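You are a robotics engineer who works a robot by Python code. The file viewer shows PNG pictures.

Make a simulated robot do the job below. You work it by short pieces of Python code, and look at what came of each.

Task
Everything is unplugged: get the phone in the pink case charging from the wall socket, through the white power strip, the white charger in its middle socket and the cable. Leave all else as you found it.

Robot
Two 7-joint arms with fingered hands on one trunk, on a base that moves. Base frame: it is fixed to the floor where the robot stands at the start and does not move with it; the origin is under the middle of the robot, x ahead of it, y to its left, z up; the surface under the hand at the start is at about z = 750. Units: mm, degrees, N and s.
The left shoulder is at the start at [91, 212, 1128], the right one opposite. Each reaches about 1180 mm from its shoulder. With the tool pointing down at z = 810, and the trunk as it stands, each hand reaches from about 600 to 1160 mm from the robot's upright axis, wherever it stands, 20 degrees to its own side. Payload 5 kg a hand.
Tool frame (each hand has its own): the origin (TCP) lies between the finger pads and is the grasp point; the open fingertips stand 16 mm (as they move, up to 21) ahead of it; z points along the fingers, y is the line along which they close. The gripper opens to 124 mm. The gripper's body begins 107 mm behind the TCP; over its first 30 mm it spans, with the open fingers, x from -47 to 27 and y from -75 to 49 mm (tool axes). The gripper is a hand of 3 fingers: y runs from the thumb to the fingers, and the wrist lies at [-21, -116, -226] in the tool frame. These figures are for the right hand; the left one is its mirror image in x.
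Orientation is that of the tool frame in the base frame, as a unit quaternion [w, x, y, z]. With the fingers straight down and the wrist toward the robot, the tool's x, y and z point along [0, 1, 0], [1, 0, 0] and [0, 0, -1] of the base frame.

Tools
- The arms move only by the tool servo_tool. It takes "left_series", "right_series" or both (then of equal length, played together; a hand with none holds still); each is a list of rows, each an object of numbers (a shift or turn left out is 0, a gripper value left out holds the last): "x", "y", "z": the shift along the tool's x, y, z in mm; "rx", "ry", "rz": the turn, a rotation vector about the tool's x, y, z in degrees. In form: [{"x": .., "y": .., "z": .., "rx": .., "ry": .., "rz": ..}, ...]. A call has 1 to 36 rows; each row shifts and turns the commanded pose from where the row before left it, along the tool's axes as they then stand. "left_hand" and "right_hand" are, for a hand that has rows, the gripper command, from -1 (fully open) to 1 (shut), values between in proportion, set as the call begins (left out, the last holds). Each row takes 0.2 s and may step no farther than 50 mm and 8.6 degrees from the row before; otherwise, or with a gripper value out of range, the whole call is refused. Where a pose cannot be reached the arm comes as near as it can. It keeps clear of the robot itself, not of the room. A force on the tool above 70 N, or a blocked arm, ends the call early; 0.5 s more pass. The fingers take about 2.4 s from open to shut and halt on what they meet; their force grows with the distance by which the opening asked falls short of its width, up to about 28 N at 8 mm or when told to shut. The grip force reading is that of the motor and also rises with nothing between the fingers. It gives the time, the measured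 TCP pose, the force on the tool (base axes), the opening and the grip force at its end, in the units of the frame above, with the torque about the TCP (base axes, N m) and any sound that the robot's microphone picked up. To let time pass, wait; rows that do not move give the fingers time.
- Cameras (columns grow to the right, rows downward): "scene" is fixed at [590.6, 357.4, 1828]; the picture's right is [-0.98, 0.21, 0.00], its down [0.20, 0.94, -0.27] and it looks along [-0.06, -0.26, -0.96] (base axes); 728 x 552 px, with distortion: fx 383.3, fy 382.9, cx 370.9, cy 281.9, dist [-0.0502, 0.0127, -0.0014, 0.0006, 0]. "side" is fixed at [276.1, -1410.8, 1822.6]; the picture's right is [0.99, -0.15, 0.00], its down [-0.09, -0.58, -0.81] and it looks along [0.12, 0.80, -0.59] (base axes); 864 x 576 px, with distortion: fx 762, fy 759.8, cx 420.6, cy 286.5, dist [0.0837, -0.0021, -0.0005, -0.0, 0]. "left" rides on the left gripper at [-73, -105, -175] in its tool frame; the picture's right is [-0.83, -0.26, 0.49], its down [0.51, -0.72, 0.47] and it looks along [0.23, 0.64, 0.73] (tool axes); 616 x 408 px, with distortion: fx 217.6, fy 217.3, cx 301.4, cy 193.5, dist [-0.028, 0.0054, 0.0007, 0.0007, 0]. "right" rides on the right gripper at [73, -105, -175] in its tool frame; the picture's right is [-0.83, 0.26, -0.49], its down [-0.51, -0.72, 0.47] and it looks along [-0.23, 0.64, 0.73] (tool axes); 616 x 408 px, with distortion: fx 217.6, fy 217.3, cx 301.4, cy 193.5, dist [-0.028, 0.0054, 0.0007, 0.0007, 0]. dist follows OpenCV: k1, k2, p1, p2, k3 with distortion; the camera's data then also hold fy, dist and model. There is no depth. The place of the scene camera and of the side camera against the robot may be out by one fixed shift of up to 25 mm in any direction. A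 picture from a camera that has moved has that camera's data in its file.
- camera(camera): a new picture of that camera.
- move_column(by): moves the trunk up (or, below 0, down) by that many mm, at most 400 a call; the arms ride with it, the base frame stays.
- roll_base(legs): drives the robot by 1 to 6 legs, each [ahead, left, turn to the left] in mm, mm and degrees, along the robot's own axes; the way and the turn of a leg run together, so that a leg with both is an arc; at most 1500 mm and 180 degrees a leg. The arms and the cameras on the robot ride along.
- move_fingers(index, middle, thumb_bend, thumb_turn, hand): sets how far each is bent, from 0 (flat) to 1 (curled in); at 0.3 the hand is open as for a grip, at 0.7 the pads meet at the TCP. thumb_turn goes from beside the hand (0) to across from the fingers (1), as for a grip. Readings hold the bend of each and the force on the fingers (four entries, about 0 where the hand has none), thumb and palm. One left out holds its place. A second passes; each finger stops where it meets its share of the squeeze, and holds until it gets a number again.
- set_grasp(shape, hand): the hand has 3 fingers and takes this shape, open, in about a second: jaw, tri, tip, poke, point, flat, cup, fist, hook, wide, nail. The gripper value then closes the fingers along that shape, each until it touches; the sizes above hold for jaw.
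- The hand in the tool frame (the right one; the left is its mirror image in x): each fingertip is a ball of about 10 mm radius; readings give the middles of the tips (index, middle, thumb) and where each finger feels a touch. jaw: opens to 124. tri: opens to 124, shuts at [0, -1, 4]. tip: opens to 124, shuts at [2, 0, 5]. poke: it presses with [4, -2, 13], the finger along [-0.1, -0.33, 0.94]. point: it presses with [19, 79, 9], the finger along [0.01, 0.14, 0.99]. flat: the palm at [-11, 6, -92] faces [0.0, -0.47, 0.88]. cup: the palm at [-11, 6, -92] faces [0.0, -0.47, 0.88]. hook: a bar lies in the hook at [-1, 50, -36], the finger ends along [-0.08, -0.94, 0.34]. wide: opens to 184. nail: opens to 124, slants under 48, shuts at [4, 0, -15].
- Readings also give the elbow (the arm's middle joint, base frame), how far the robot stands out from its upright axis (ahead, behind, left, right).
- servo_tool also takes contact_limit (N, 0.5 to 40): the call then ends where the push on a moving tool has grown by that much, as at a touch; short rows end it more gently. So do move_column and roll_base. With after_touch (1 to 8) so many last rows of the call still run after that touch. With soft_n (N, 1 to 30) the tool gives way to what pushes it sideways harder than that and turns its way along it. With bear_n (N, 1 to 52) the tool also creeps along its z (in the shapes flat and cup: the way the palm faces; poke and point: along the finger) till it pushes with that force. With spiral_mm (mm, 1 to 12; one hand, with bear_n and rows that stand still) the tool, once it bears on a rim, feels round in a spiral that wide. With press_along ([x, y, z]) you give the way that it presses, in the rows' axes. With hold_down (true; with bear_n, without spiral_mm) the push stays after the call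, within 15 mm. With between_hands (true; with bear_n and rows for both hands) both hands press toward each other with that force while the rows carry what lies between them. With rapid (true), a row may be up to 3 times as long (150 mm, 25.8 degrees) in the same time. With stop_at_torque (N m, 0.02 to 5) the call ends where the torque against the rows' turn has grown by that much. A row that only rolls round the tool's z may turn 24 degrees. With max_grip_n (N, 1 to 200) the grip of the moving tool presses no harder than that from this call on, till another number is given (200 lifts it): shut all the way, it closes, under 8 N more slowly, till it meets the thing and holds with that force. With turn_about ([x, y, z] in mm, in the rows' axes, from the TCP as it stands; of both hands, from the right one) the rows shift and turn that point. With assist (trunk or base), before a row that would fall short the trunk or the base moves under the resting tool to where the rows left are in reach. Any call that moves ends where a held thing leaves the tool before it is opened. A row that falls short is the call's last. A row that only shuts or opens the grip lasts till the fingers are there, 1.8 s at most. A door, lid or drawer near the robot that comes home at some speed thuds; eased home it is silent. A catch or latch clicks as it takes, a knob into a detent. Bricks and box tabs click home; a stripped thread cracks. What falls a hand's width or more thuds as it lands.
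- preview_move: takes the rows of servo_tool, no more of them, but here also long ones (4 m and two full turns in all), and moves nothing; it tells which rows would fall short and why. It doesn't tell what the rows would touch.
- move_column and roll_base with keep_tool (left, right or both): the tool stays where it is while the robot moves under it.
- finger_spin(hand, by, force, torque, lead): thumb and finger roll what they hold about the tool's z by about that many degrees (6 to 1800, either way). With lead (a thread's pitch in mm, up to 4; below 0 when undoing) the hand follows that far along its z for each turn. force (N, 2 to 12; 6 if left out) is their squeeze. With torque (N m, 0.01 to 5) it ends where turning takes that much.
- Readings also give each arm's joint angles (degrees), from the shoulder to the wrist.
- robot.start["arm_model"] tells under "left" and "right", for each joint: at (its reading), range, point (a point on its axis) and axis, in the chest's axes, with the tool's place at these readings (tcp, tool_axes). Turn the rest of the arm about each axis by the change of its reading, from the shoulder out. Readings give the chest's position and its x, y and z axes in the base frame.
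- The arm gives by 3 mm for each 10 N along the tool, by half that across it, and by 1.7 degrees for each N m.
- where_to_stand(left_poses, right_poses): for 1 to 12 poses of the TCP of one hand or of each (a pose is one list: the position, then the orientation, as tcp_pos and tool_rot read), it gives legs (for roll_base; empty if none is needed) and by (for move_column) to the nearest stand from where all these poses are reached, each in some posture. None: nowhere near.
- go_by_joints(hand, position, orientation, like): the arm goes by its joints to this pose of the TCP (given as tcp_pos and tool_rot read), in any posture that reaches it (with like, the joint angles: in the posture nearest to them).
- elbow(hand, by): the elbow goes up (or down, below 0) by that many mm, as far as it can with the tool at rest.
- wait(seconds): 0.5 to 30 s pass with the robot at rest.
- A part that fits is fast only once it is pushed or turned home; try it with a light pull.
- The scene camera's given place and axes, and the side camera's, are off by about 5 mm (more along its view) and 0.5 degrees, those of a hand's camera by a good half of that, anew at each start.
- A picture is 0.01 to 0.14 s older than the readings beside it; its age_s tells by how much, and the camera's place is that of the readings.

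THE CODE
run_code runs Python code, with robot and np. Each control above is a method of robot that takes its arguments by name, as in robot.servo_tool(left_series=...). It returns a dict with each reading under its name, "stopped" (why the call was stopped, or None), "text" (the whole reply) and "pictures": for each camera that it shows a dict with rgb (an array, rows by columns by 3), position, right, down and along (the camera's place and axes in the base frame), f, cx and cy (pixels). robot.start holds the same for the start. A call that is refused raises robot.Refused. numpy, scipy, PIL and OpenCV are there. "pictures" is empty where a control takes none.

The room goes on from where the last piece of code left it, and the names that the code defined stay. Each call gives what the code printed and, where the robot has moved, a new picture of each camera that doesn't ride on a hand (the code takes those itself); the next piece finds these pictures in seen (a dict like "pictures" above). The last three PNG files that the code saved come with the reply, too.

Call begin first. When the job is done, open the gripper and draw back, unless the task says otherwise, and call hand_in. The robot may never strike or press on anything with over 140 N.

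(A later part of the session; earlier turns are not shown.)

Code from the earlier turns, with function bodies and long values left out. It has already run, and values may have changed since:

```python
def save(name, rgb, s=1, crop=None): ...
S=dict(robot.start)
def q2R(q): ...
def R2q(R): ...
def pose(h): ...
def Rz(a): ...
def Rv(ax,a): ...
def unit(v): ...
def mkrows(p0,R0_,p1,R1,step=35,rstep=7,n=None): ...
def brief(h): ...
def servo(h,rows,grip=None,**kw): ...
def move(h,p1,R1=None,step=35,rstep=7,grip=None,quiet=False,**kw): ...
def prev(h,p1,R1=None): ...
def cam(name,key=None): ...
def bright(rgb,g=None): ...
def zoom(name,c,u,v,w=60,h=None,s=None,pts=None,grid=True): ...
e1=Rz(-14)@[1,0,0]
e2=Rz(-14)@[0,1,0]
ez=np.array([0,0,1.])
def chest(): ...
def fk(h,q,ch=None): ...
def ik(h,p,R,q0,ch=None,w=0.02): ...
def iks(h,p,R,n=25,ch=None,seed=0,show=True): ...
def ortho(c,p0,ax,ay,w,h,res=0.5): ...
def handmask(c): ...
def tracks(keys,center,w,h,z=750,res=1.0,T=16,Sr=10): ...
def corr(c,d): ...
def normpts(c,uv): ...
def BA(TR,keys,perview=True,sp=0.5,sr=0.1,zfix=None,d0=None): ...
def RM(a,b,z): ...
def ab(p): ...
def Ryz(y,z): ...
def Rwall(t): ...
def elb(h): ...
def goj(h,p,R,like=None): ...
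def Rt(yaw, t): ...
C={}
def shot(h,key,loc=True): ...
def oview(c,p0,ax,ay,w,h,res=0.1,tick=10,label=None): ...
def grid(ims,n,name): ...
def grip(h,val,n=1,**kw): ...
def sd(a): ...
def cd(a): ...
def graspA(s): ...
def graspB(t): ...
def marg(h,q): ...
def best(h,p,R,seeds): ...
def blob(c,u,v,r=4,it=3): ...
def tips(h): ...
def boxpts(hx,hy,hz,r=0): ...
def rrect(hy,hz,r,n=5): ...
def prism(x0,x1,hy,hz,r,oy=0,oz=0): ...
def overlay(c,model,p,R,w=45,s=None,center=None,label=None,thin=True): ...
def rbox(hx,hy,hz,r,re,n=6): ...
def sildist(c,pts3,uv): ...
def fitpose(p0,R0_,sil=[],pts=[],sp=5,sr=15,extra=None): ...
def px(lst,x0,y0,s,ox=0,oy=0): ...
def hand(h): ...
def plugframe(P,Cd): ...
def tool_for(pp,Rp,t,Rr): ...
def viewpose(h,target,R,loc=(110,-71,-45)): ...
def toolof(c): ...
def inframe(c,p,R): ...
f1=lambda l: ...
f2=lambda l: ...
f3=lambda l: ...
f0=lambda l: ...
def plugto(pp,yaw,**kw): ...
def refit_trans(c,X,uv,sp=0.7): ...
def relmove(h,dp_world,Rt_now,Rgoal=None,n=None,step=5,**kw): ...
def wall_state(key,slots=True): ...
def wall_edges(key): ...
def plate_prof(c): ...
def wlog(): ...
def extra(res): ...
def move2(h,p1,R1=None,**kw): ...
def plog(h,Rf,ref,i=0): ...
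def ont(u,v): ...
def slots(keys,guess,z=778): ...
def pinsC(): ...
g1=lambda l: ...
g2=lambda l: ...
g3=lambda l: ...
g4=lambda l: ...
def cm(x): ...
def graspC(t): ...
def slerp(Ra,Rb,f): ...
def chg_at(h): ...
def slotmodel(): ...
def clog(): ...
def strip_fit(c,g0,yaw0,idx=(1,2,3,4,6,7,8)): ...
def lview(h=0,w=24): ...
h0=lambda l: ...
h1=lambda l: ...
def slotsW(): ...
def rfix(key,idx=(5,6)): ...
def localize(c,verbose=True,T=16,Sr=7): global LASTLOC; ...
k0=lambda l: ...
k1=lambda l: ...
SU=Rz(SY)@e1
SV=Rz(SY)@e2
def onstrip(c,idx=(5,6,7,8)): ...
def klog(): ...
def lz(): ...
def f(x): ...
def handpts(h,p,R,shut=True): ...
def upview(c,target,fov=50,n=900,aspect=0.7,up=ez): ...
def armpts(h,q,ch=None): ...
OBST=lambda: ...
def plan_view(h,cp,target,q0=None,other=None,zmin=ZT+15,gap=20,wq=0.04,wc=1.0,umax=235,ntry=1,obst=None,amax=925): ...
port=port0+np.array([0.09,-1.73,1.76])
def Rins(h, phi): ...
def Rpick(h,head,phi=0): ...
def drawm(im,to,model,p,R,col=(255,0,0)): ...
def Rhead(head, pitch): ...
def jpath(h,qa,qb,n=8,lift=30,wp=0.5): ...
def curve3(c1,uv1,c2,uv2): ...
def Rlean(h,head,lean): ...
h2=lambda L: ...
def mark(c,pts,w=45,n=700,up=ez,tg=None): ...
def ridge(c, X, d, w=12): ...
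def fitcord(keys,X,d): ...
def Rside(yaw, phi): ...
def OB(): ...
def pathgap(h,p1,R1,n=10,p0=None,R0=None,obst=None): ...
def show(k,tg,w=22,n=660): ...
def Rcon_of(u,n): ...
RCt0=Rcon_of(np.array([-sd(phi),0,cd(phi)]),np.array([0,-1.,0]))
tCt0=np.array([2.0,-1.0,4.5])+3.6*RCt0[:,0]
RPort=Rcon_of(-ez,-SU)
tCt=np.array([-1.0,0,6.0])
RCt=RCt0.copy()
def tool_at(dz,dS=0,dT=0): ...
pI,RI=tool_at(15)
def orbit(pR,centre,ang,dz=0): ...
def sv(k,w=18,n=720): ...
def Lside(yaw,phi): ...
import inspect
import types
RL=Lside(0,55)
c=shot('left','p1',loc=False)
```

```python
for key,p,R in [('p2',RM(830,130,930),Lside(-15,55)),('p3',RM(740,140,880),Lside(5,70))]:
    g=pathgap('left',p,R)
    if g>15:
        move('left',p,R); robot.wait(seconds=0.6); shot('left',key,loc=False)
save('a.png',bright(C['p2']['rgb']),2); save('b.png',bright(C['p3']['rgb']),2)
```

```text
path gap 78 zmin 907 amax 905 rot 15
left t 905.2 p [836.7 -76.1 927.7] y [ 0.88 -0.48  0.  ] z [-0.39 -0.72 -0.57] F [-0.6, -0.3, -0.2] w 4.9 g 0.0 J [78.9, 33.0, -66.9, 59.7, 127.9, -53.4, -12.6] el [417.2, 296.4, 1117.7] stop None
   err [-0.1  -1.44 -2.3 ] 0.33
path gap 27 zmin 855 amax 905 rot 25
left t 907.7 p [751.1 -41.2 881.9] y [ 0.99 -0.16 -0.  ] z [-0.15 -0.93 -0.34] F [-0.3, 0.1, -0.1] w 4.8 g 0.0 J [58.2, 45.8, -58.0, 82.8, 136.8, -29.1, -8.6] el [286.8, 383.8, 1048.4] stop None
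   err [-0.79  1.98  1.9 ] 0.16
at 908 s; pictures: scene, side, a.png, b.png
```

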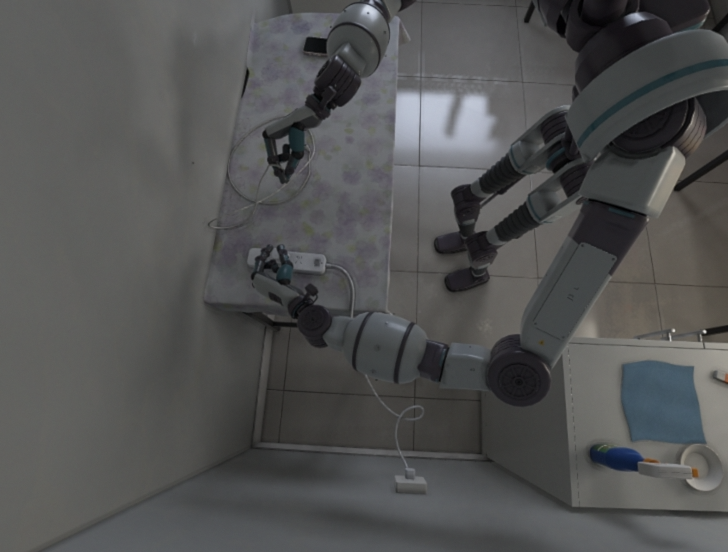

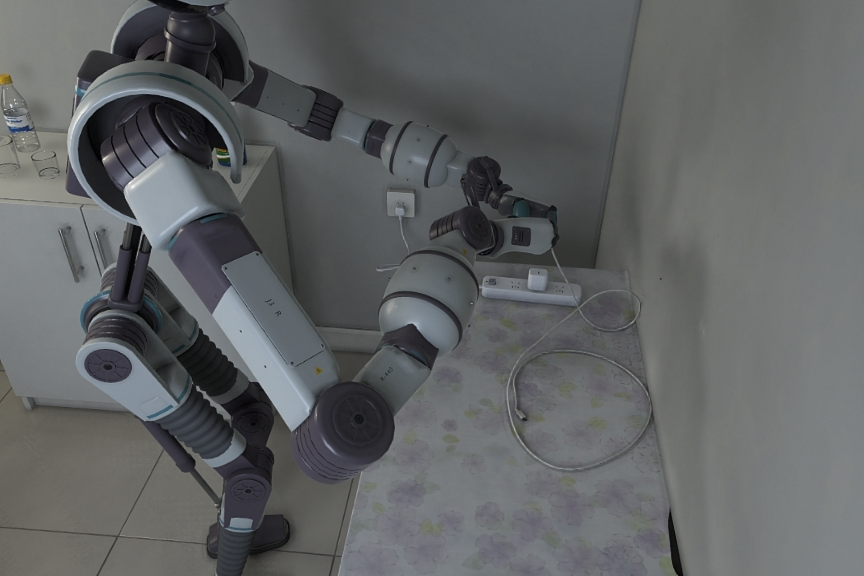

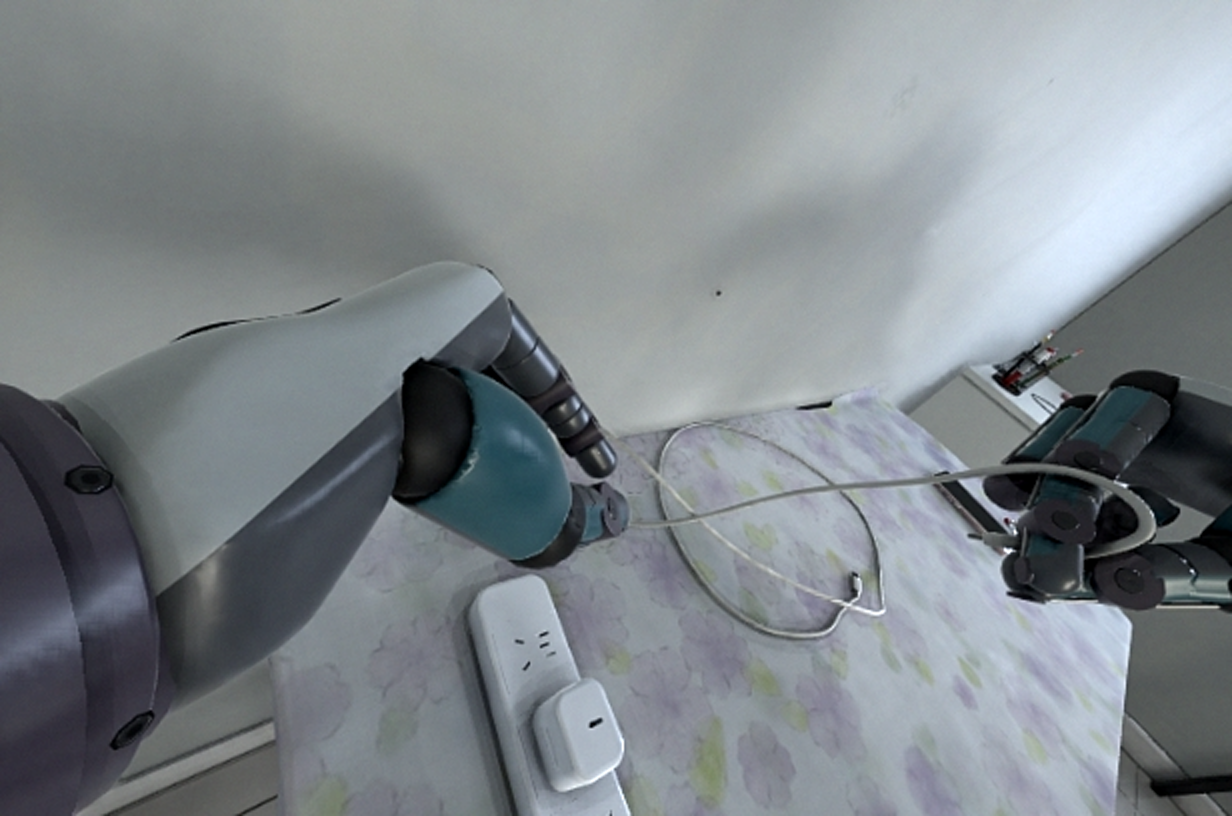

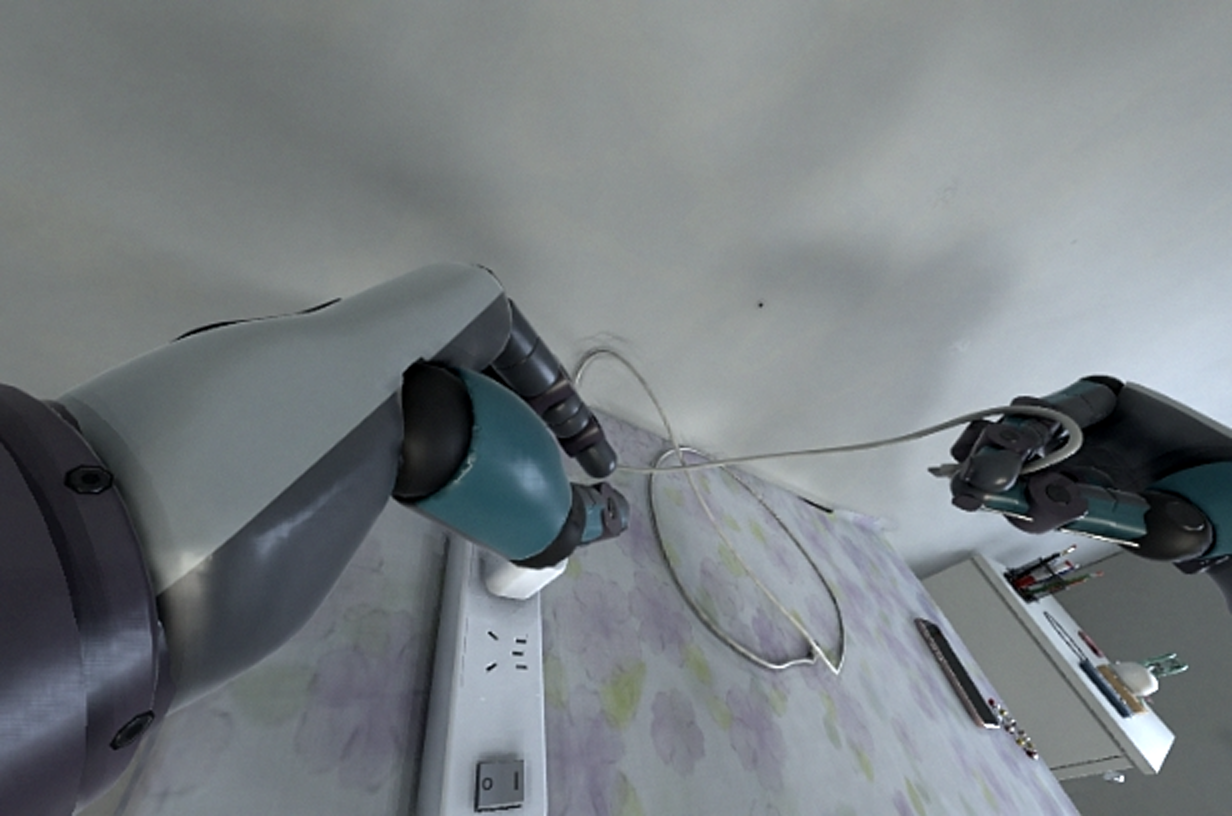

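```python
u1=np.array([(1071,462),(1060,440),(1030,425),(1000,422),(970,426),(930,437),(890,447),(850,453),(800,460),(750,469),(700,481),(660,486)])/2-0.25
u2=np.array([(1090,553),(1125,545),(1148,525),(1140,503),(1110,485),(1070,472),(1030,468),(990,470),(940,478),(900,483),(850,486),(800,491),(750,503),(700,518),(660,525),(632,526)])/2-0.25
u3=np.array([(1025,470),(1055,460),(1076,440),(1068,422),(1040,412),(1000,411),(960,421),(920,435),(880,445),(830,450),(780,455),(730,462),(680,468),(620,469)])/2-0.25
Xa=curve3(C['p1'],u1,C['p2'],u2); print(); Xb=curve3(C['p1'],u1,C['p3'],u3)
```

```text
[ 700.7  -23.4 1037.8] miss 0.0 70
[ 706.7   -7.5 1043.2] miss 2.0 80
[ 714.2    4.7 1043.4] miss 0.0 96
[ 726.6  -14.7 1032.2] miss 0.0 137
[ 711.3   57.5 1041.4] miss 0.1 23
[744.4 -31.6 998.9] miss 0.2 198
[753.8 -34.4 977.2] miss 0.1 226
[766.  -35.4 954.1] miss 0.1 254
[784.6 -36.6 919.4] miss 0.3 286
[799.8 -25.3 885.2] miss 0.3 315
[815.  -10.7 843.8] miss 0.7 345
[831.3   3.7 810.4] miss 0.3 375

[ 699.9  -14.8 1039.3] miss 1.2 61
[ 733.4 -143.5 1018.9] miss 0.0 2
[ 719.7  -18.2 1038.9] miss 0.1 122
[ 728.2  -21.2 1030.8] miss 0.1 145
[ 734.8  -23.1 1019.7] miss 0.1 168
[744.7 -32.4 998.7] miss 0.1 202
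[756.5 -42.2 973.9] miss 0.0 236
[769.5 -44.4 949.6] miss 0.0 264
[785.9 -39.7 917.8] miss 0.2 296
[805.3 -35.2 877.3] miss 0.2 330
[816.3 -13.4 841.9] miss 0.4 362
[833.7   0.5 806.3] miss 0.0 386
at 908 s; pictures: none, as the robot has not moved
```

```python
CP=np.array([RM(*p) for p in [(728,-19,1031),(735,-24,1019),(744.5,-32,999),(754.5,-37,976),(767,-39,952),(785,-38,918),(802,-30,881)]])
def cordat(z):
    zs=CP[::-1,2]; f=lambda z:np.array([np.interp(z,zs,CP[::-1,i]) for i in range(3)])
    return f(z),unit(f(z+10)-f(z-10))
pr,Rr=pose('right'); P2,r2=handpts('right',pr,Rr)
_,_,PA,rA=armpts('right',np.array(S['right_joint angles']))
q0=np.array(S['left_joint angles'])
def Rcord(d,yaw,sl):
    # d up along cord; approach azimuth yaw (0 = toward -e2), sl: slope below perpendicular
    h=Rz(yaw)@(-e2); h=unit(h-np.dot(h,d)*d); z=cd(sl)*h-sd(sl)*d; y=unit(np.cross(d,h)); 
    if np.dot(y,e1)<0: y=-y
    return np.stack([np.cross(y,z),y,z],1)
for zc in (975,960,945,930):
  X,d=cordat(zc)
  for yaw in (-45,-30,-15,0):
    for sl in (0,15,30):
        R=Rcord(d,yaw,sl); p=X-R@np.array([-1.5,-0.5,2.8])
        P,r=handpts('left',p,R); g=(np.linalg.norm(P[:,None]-PA[None],axis=2)-r[:,None]-rA[None]).min()
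        res=ik('left',p,R,q0)
        print(zc,yaw,sl,'gap %.0f'%g,'amax %.0f zmin %.0f'%((P@e1+r).max(),(P[:,2]-r).min()),[np.round(x,0) if hasattr(x,'shape') else x for x in res])
```

```text
975 -45 0 gap -0 amax 882 zmin 905 [array([ 75.,  12., -56.,  40., 145., -90., -38.]), np.float64(0.0)]
975 -45 15 gap -1 amax 855 zmin 953 [array([ 74.,  20., -58.,  56., 139., -75., -39.]), np.float64(0.0)]
975 -45 30 gap -1 amax 839 zmin 954 [array([ 75.,  26., -61.,  70., 131., -62., -38.]), np.float64(0.0)]
975 -30 0 gap -0 amax 849 zmin 878 [array([ 67.,  17., -51.,  53., 149., -75., -36.]), np.float64(0.0)]
975 -30 15 gap -1 amax 838 zmin 931 [array([ 67.,  24., -54.,  67., 141., -62., -37.]), np.float64(0.0)]
975 -30 30 gap -1 amax 826 zmin 954 [array([ 68.,  30., -57.,  79., 132., -48., -34.]), np.float64(0.0)]
975 -15 0 gap -0 amax 834 zmin 852 [array([ 58.,  20., -45.,  64., 151., -62., -37.]), np.float64(0.0)]
975 -15 15 gap -1 amax 825 zmin 906 [array([ 58.,  26., -48.,  76., 142., -48., -36.]), np.float64(0.0)]
975 -15 30 gap -3 amax 816 zmin 953 [array([ 61.,  33., -54.,  86., 131., -34., -29.]), np.float64(0.0)]
975 0 0 gap -0 amax 820 zmin 830 [array([ 49.,  19., -38.,  73., 152., -50., -40.]), np.float64(0.0)]
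975 0 15 gap -1 amax 812 zmin 884 [array([ 49.,  26., -41.,  84., 142., -35., -35.]), np.float64(0.0)]
975 0 30 gap -6 amax 804 zmin 937 [array([ 55.,  34., -52.,  93., 129., -19., -25.]), np.float64(0.0)]
960 -45 0 gap 16 amax 884 zmin 907 [array([ 75.,  12., -57.,  39., 143., -88., -39.]), np.float64(0.0)]
960 -45 15 gap 16 amax 860 zmin 938 [array([ 75.,  20., -60.,  56., 137., -73., -40.]), np.float64(0.0)]
960 -45 30 gap 15 amax 843 zmin 939 [array([ 75.,  27., -63.,  70., 128., -59., -38.]), np.float64(0.0)]
960 -30 0 gap 16 amax 854 zmin 878 [array([ 67.,  18., -52.,  53., 147., -73., -38.]), np.float64(0.0)]
960 -30 15 gap 15 amax 842 zmin 930 [array([ 67.,  24., -55.,  67., 139., -59., -38.]), np.float64(0.0)]
960 -30 30 gap 15 amax 830 zmin 939 [array([ 69.,  31., -59.,  79., 129., -45., -34.]), np.float64(0.0)]
960 -15 0 gap 16 amax 839 zmin 850 [array([ 58.,  20., -45.,  63., 149., -61., -40.]), np.float64(0.0)]
960 -15 15 gap 15 amax 830 zmin 903 [array([ 59.,  26., -49.,  75., 140., -46., -38.]), np.float64(0.0)]
960 -15 30 gap 6 amax 820 zmin 938 [array([ 62.,  33., -56.,  86., 128., -31., -30.]), np.float64(0.0)]
960 0 0 gap 16 amax 825 zmin 826 [array([ 49.,  19., -38.,  71., 150., -49., -43.]), np.float64(0.0)]
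960 0 15 gap 15 amax 817 zmin 879 [array([ 49.,  26., -42.,  83., 140., -34., -38.]), np.float64(0.0)]
960 0 30 gap 0 amax 810 zmin 931 [array([ 55.,  34., -53.,  93., 126., -17., -26.]), np.float64(0.0)]
945 -45 0 gap 33 amax 886 zmin 910 [array([ 76.,  12., -59.,  39., 141., -86., -39.]), np.float64(0.0)]
945 -45 15 gap 32 amax 865 zmin 924 [array([ 76.,  20., -62.,  56., 134., -71., -39.]), np.float64(0.0)]
945 -45 30 gap 30 amax 849 zmin 924 [array([ 77.,  27., -65.,  70., 125., -57., -37.]), np.float64(0.0)]
945 -30 0 gap 33 amax 859 zmin 880 [array([ 68.,  18., -53.,  53., 144., -71., -39.]), np.float64(0.0)]
945 -30 15 gap 32 amax 848 zmin 923 [array([ 68.,  25., -56.,  67., 136., -56., -37.]), np.float64(0.0)]
945 -30 30 gap 20 amax 837 zmin 924 [array([ 70.,  31., -62.,  79., 125., -42., -32.]), np.float64(0.0)]
945 -15 0 gap 33 amax 845 zmin 852 [array([ 59.,  20., -47.,  63., 147., -58., -40.]), np.float64(0.0)]
945 -15 15 gap 32 amax 836 zmin 905 [array([ 59.,  27., -50.,  76., 138., -43., -37.]), np.float64(0.0)]
945 -15 30 gap 13 amax 826 zmin 924 [array([ 64.,  34., -59.,  87., 124., -27., -28.]), np.float64(0.0)]
945 0 0 gap 32 amax 831 zmin 825 [array([ 50.,  19., -39.,  71., 148., -47., -44.]), np.float64(0.0)]
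945 0 15 gap 28 amax 822 zmin 878 [array([ 50.,  26., -43.,  83., 137., -31., -38.]), np.float64(0.0)]
945 0 30 gap 9 amax 817 zmin 923 [array([ 58.,  35., -58.,  93., 123., -12., -23.]), np.float64(0.0)]
930 -45 0 gap 50 amax 893 zmin 899 [array([ 77.,  10., -59.,  33., 140., -87., -42.]), np.float64(0.0)]
930 -45 15 gap 49 amax 873 zmin 909 [array([ 76.,  19., -62.,  53., 134., -71., -41.]), np.float64(0.0)]
930 -45 30 gap 41 amax 857 zmin 909 [array([ 77.,  25., -66.,  68., 125., -57., -38.]), np.float64(0.0)]
930 -30 0 gap 49 amax 867 zmin 869 [array([ 68.,  17., -54.,  49., 144., -72., -40.]), np.float64(0.0)]
930 -30 15 gap 49 amax 855 zmin 908 [array([ 68.,  24., -57.,  64., 136., -57., -39.]), np.float64(0.0)]
930 -30 30 gap 32 amax 844 zmin 909 [array([ 70.,  30., -62.,  77., 125., -42., -33.]), np.float64(0.0)]
930 -15 0 gap 49 amax 852 zmin 840 [array([ 59.,  19., -47.,  60., 147., -59., -42.]), np.float64(0.0)]
930 -15 15 gap 45 amax 843 zmin 893 [array([ 59.,  26., -50.,  73., 137., -44., -39.]), np.float64(0.0)]
930 -15 30 gap 26 amax 834 zmin 909 [array([ 63.,  32., -59.,  84., 124., -28., -29.]), np.float64(0.0)]
930 0 0 gap 49 amax 838 zmin 813 [array([ 50.,  18., -39.,  68., 148., -48., -45.]), np.float64(0.0)]
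930 0 15 gap 42 amax 829 zmin 866 [array([ 50.,  25., -43.,  80., 137., -32., -40.]), np.float64(0.0)]
930 0 30 gap 22 amax 825 zmin 908 [array([ 58.,  34., -57.,  90., 123., -13., -25.]), np.float64(0.0)]
at 908 s; pictures: none, as the robot has not moved
```

```python
Xc,dc=cordat(962); Rg=Rcord(dc,-30,15); tg=np.array([-1.5,-0.5,2.8]); pg=Xc-Rg@tg
pp=pg-Rg[:,2]*50
pathgap('left',pp,Rg)
move('left',RM(790,110,930),slerp(pose('left')[1],Rg,0.5),grip=0.5,max_grip_n=10)
pathgap('left',pp,Rg)
move('left',pp,Rg); robot.wait(seconds=0.6)
c=shot('left','p4',loc=False); save('a.png',bright(c['rgb']),2)
ims=[mark(C[k],[Xc,Xc+20*dc,Xc-20*dc],w=40,n=450) for k in ('p1','p2','p3','p4')]
grid(ims,2,'b.png')
Xf=fitcord(['p1','p2','p3','p4'],Xc,dc); print(ab(Xf),ab(Xc))
```

```text
path gap 29 zmin 857 amax 856 rot 43
left t 909.5 p [792.5 -83.5 928.4] y [ 0.87 -0.43  0.23] z [-0.34 -0.88 -0.33] F [-0.7, 0.4, 0.2] w 27.2 g 0.1 J [64.3, 32.8, -51.7, 64.2, 139.8, -53.5, -27.1] el [358.9, 300.3, 1039.9] stop None
   err [-0.65  0.89 -1.6 ] 0.25
path gap 27 zmin 906 amax 858 rot 21
left t 910.9 p [ 758.1 -181.1  981.2] y [ 0.65 -0.62  0.44] z [-0.5  -0.78 -0.38] F [0.0, 0.1, 0.0] w 27.2 g 0.0 J [68.6, 25.0, -52.0, 62.9, 139.2, -63.8, -37.3] el [399.7, 240.7, 1038.9] stop None
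   err [ 0.61 -0.77  0.5 ] 0.36
[ 1.6 -0.4 -0.6 -1.4  0. ] [-1.8 -0.   0.6  1.2 -0. ]
[761.59 -37.32 961.83] [761.79 -38.17 962.  ]
at 912 s; pictures: scene, side, a.png, b.png
```

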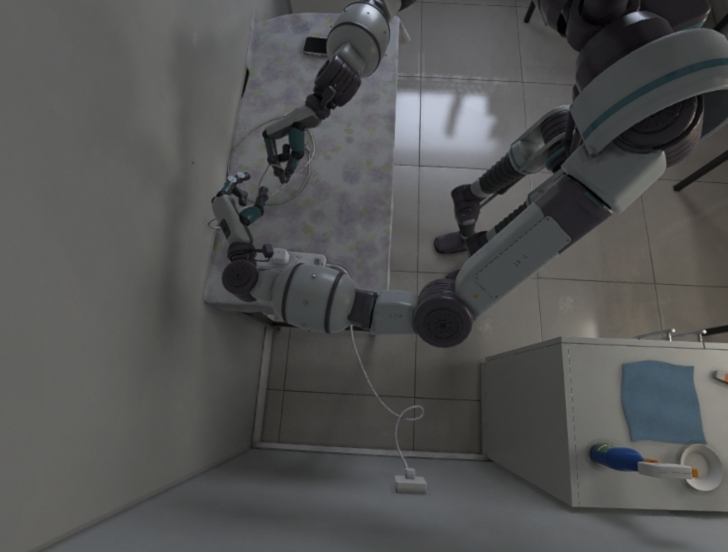

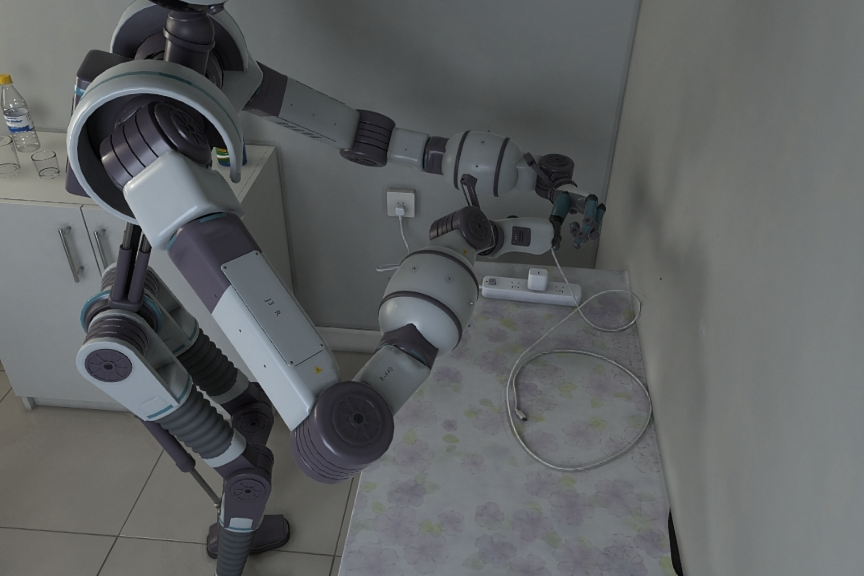

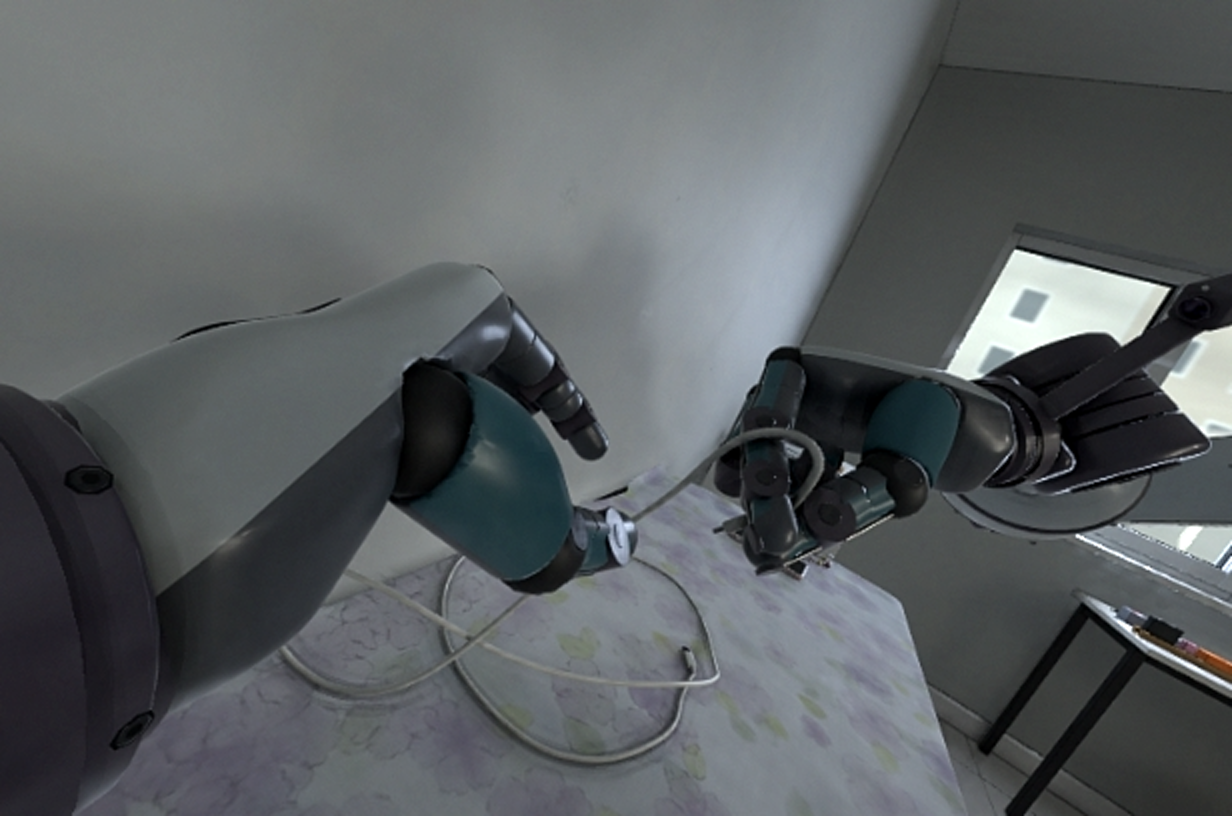

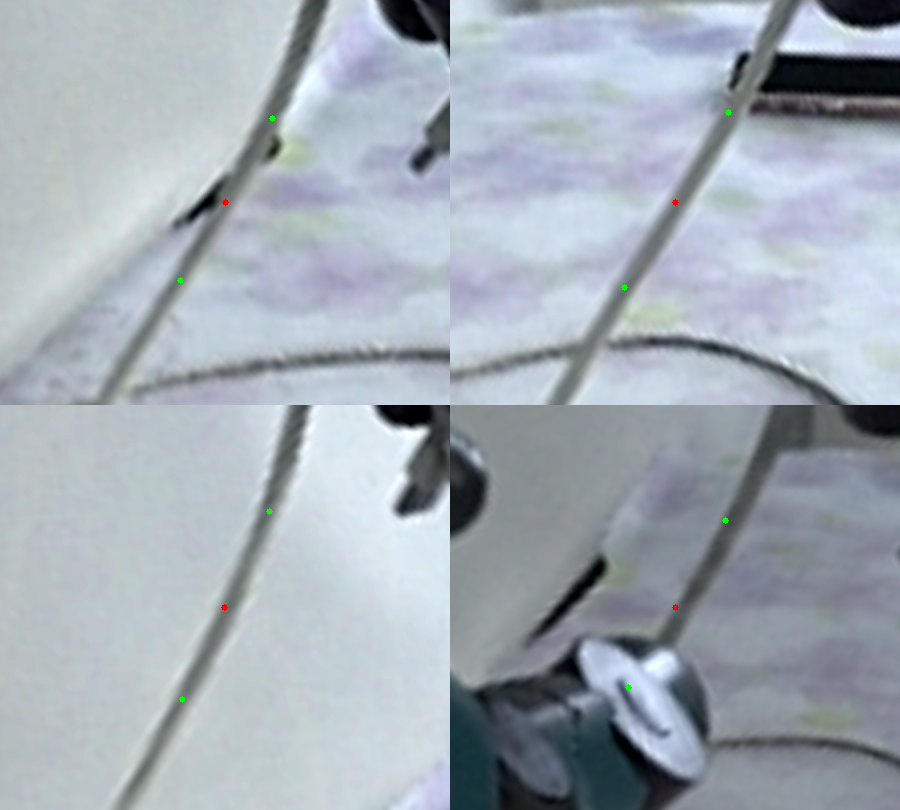

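```python
Xc=Xf; pg=Xc-Rg@tg
move('left',pg-Rg[:,2]*15,Rg,step=20); robot.wait(seconds=0.5); shot('left','p5',loc=False)
move('left',pg,Rg,step=10); robot.wait(seconds=0.5); c=shot('left','p6',loc=False); shot('right','p6r',loc=False)
p,R=pose('left'); print('cord in tool',R.T@(Xc-p),S['left_fingertips'])
ims=[mark(C[k],[Xc,Xc+20*dc,Xc-20*dc],w=40,n=450) for k in ('p5','p6','p6r')]
grid(ims,3,'b.png')
```

```text
left t 912.8 p [ 739.  -206.4  968.3] y [ 0.65 -0.62  0.44] z [-0.5  -0.78 -0.37] F [-0.4, -0.8, 0.9] w 27.2 g 0.0 J [67.1, 24.6, -53.4, 65.7, 139.4, -60.9, -37.8] el [392.6, 233.5, 1030.2] stop None
   err [-1.02  0.42  0.83] 0.3
left t 914.1 p [ 733.4 -219.1  960.4] y [ 0.64 -0.62  0.45] z [-0.5  -0.78 -0.37] F [-0.4, 0.2, 0.1] w 27.2 g 0.0 J [66.4, 23.8, -53.4, 65.9, 138.7, -60.3, -38.2] el [394.2, 229.6, 1023.8] stop None
   err [ 0.87 -0.55 -1.47] 0.29
cord in tool [-3.19 -0.74  2.26] [[-1.2, 23.9, 4.4], [13.0, -4.9, -57.2], [1.0, -26.2, 4.9]]
at 915 s; pictures: scene, side, b.png
```

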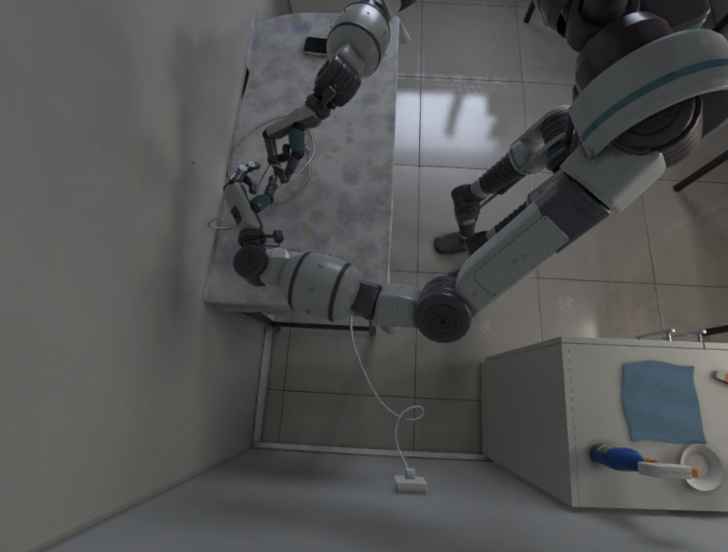

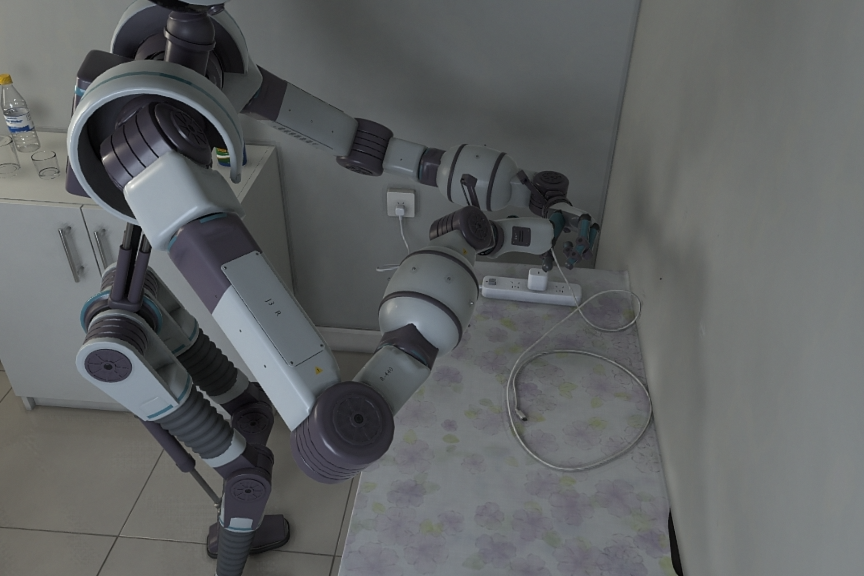

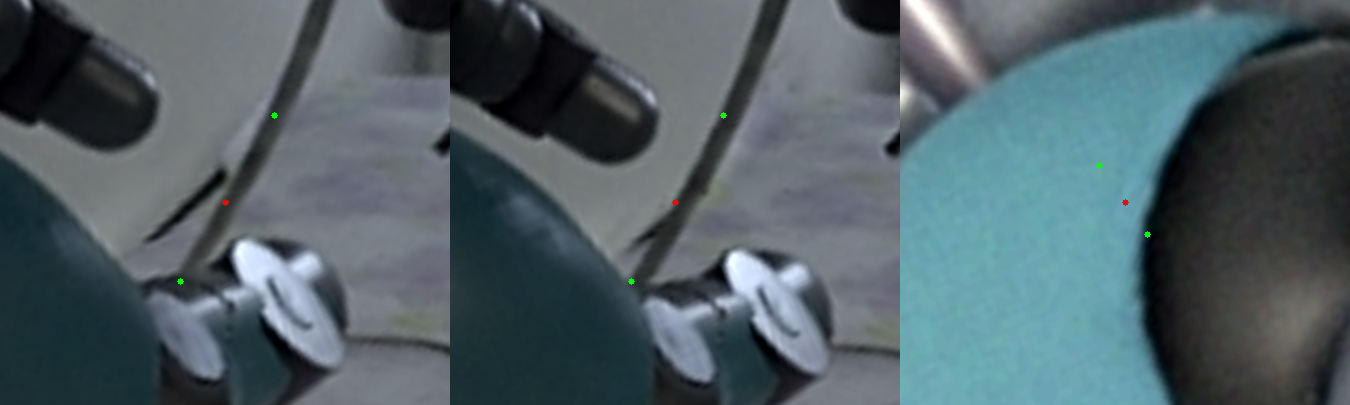

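```python
grip('left',1.0,n=3,max_grip_n=10); robot.wait(seconds=0.7); c=shot('left','p7',loc=False); tips('left'); 
print(S['left_width'],S['left_gripper_force'],S['left_fingertips'])
p,R=pose('left'); move('left',p-R[:,2]*12+dc*3,Rg,step=6); robot.wait(seconds=0.5); shot('left','p8',loc=False)
p2,R2=pose('left')
ims=[mark(C['p7'],[p+R@tg],w=40,n=600),mark(C['p8'],[p2+R2@tg],w=40,n=600)]
grid(ims,2,'b.png'); print(S['left_width'],S['left_gripper_force'],S['left_fingertips'])
```

```text
0.1 10.0 [[-3.4, 6.6, 5.5], [12.1, -3.0, -70.4], [-1.4, -8.4, 3.5]]
left t 918.9 p [ 739.3 -210.6  966.4] y [ 0.64 -0.62  0.45] z [-0.5  -0.78 -0.37] F [-0.2, -0.2, 0.1] w 0.1 g 9.7 J [66.9, 24.1, -52.9, 65.6, 138.7, -61.1, -37.7] el [394.6, 232.7, 1028.0] stop None
   err [ 0.77  0.78 -1.42] 0.29
0.1 9.7 [[-3.4, 6.6, 5.5], [12.1, -3.0, -70.4], [-1.4, -8.4, 3.5]]
at 919 s; pictures: scene, side, b.png
```

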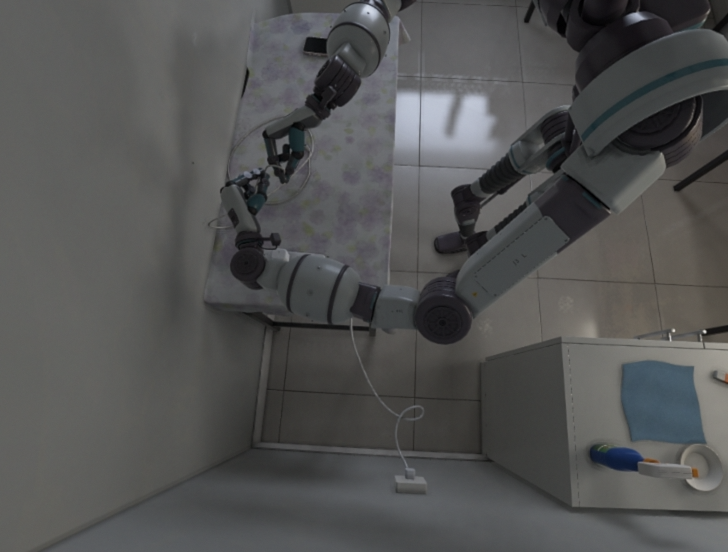

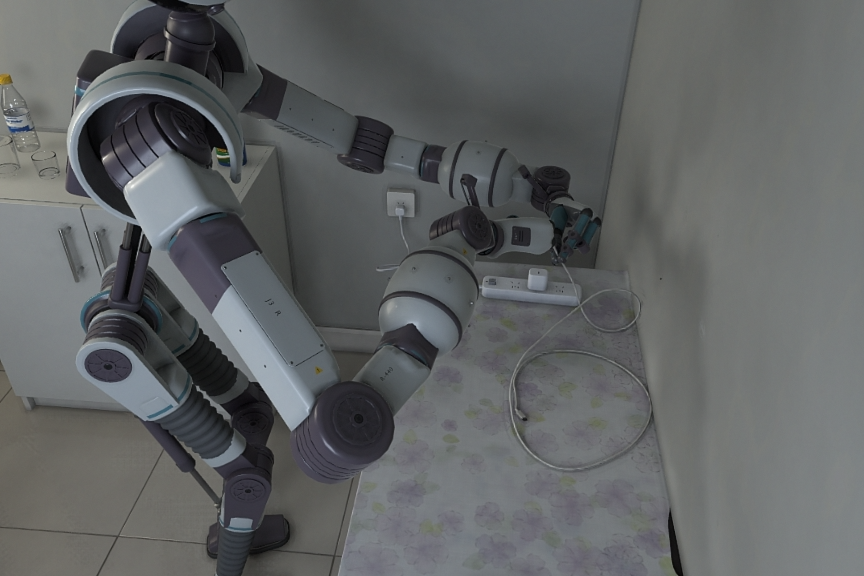

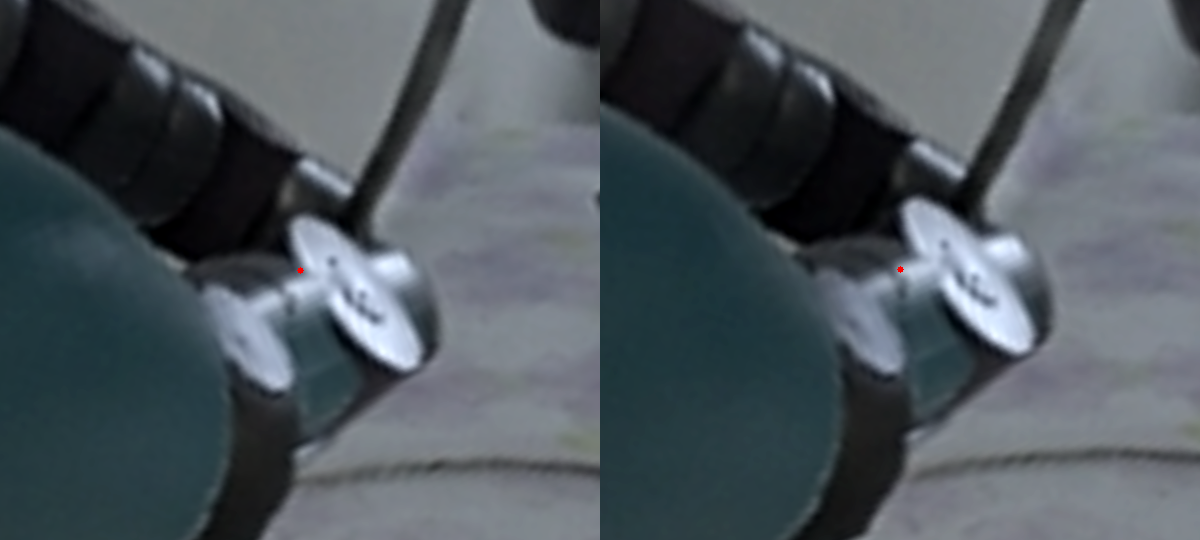

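```python
grip('right',0.3,n=3,max_grip_n=7); robot.wait(seconds=0.7)
c=shot('left','p9',loc=False); cr=shot('right','p9r',loc=False)
pr,Rr=pose('right'); print(S['right_fingertips'],S['right_width'])
grid([upview(c,pr,70,n=700,aspect=0.9)[0],upview(cr,pr,70,n=700,aspect=0.9)[0]],2,'b.png')
```

```text
[[1.0, 31.2, 5.2], [-11.5, -3.8, -57.6], [-0.3, -32.6, 4.2]] 43.0
at 922 s; pictures: scene, side, b.png
```

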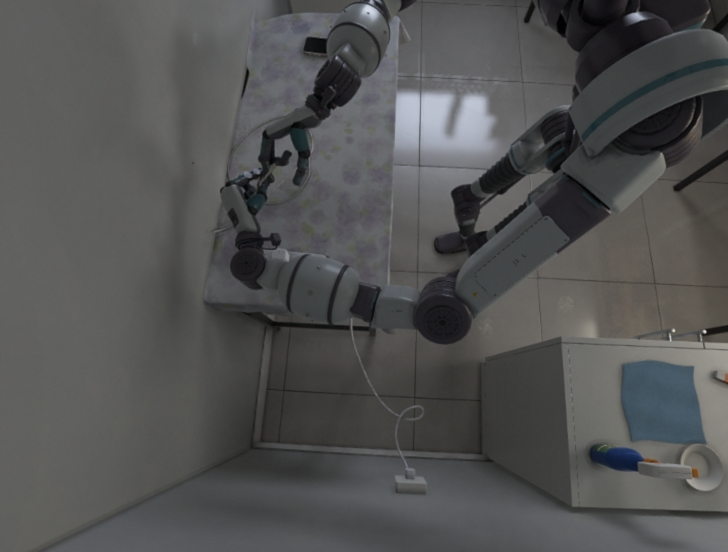

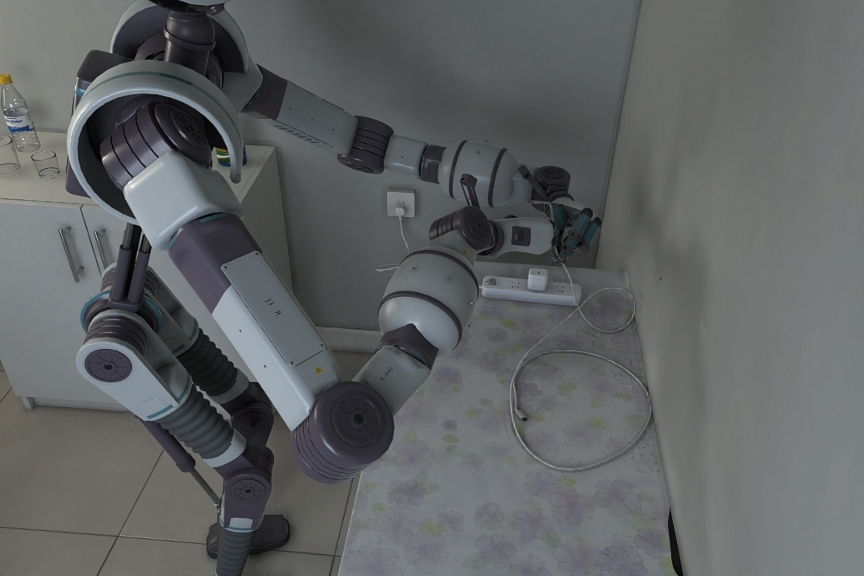

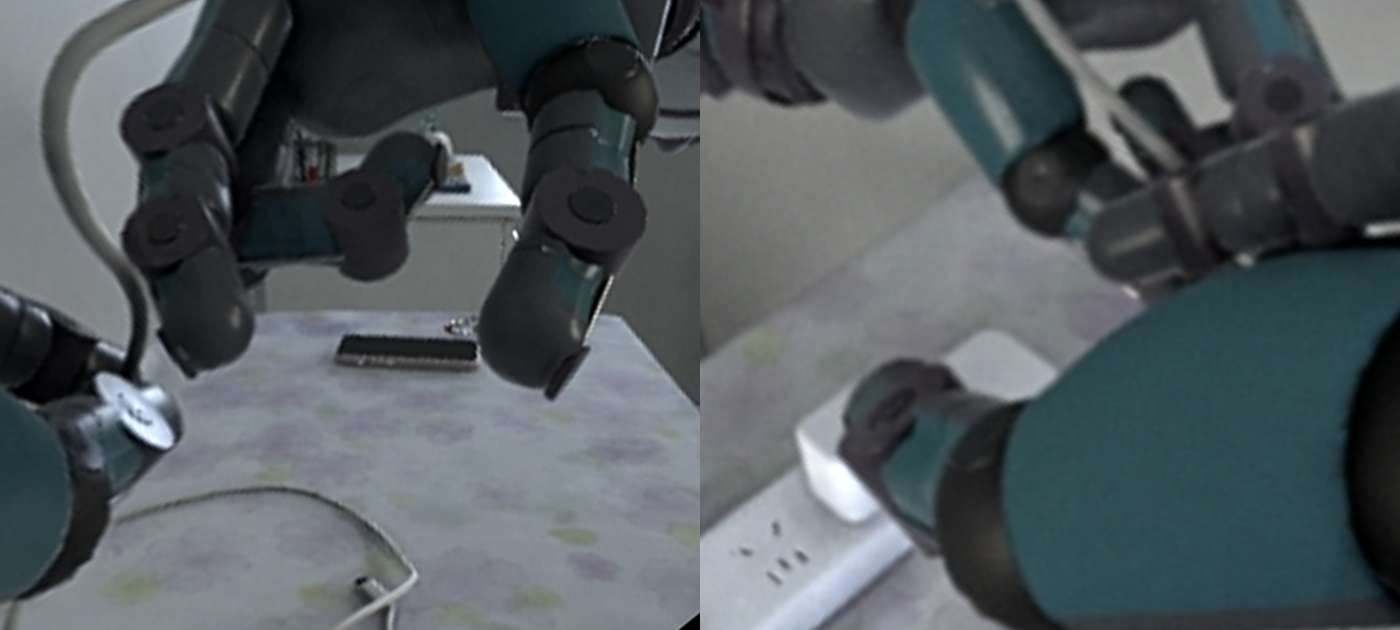

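```python
save('a.png',bright(C['p9']['rgb']),2); save('b.png',bright(C['p9r']['rgb']),2)
```

```text
at 922 s; pictures: a.png, b.png
```

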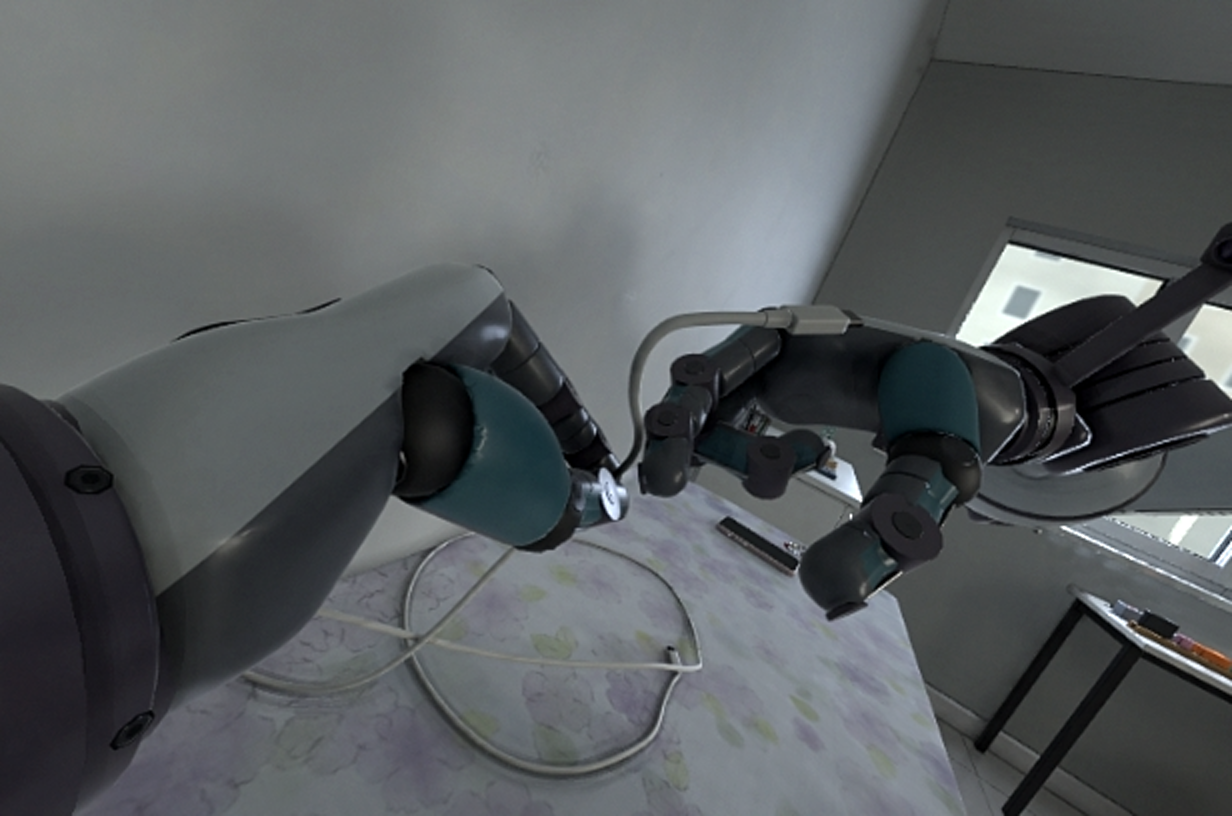

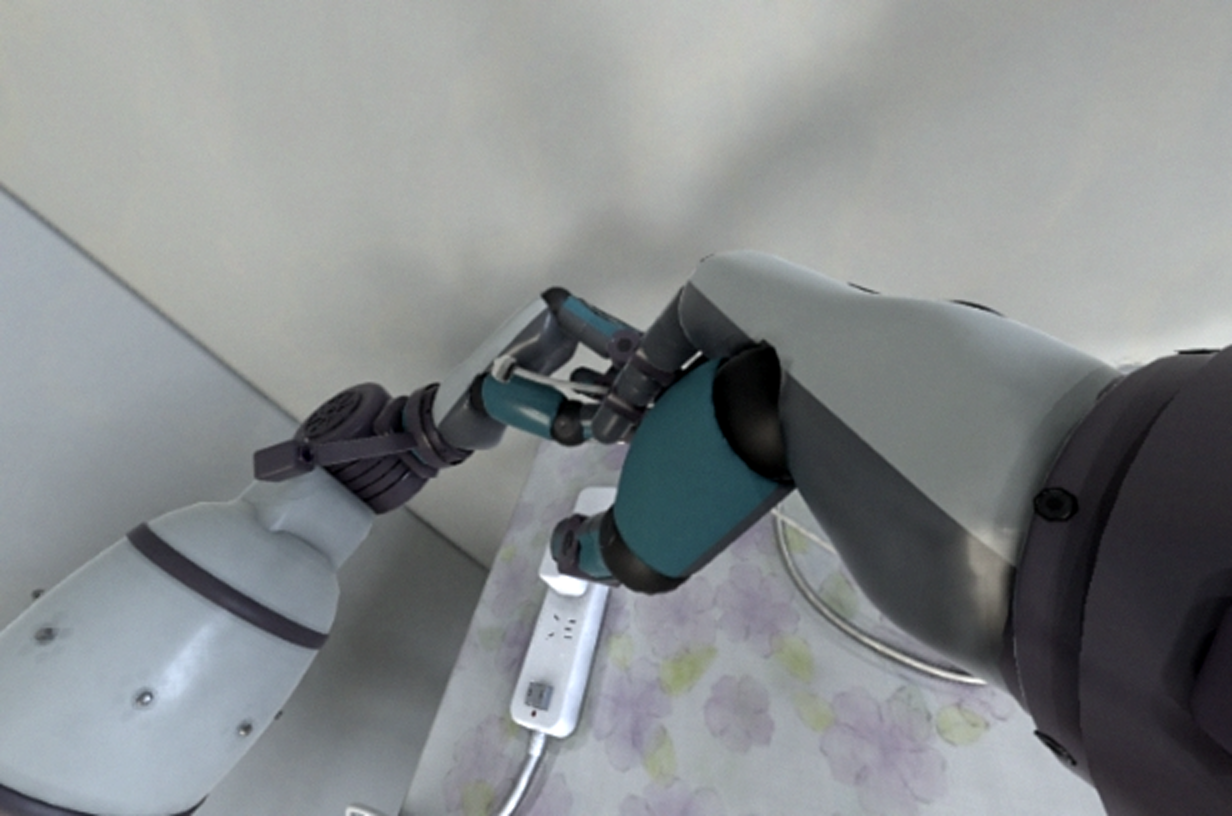

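```python
pr,Rr=pose('right')
move('right',pr-15*e1-10*e2,RI,step=10); move('right',pr-25*e1-80*e2+5*ez,RI,step=20)
robot.wait(seconds=8)
c=shot('left','q1',loc=False); cr=shot('right','q1r',loc=False)
save('a.png',bright(c['rgb']),2); save('b.png',bright(cr['rgb']),2)
```

```text
right t 922.6 p [ 665.  -174.8  999.9] y [ 0.95 -0.31  0.  ] z [ 0.26  0.78 -0.58] F [-0.2, -1.1, -0.5] w 42.7 g 0.0 J [54.7, 48.4, -54.0, 125.1, 17.7, -49.8, 111.8] el [259.9, -697.3, 1050.3] stop None
   err [ 0.37  0.67 -0.7 ] 0.33
right t 924.0 p [ 636.4 -240.9 1007. ] y [ 0.95 -0.32 -0.  ] z [ 0.26  0.77 -0.58] F [0.4, -0.6, 0.1] w 42.7 g 0.0 J [51.0, 58.4, -51.2, 129.1, 20.3, -44.2, 113.3] el [212.8, -753.6, 1095.4] stop None
   err [-1.59  0.08  1.4 ] 0.31
at 932 s; pictures: scene, side, a.png, b.png
```

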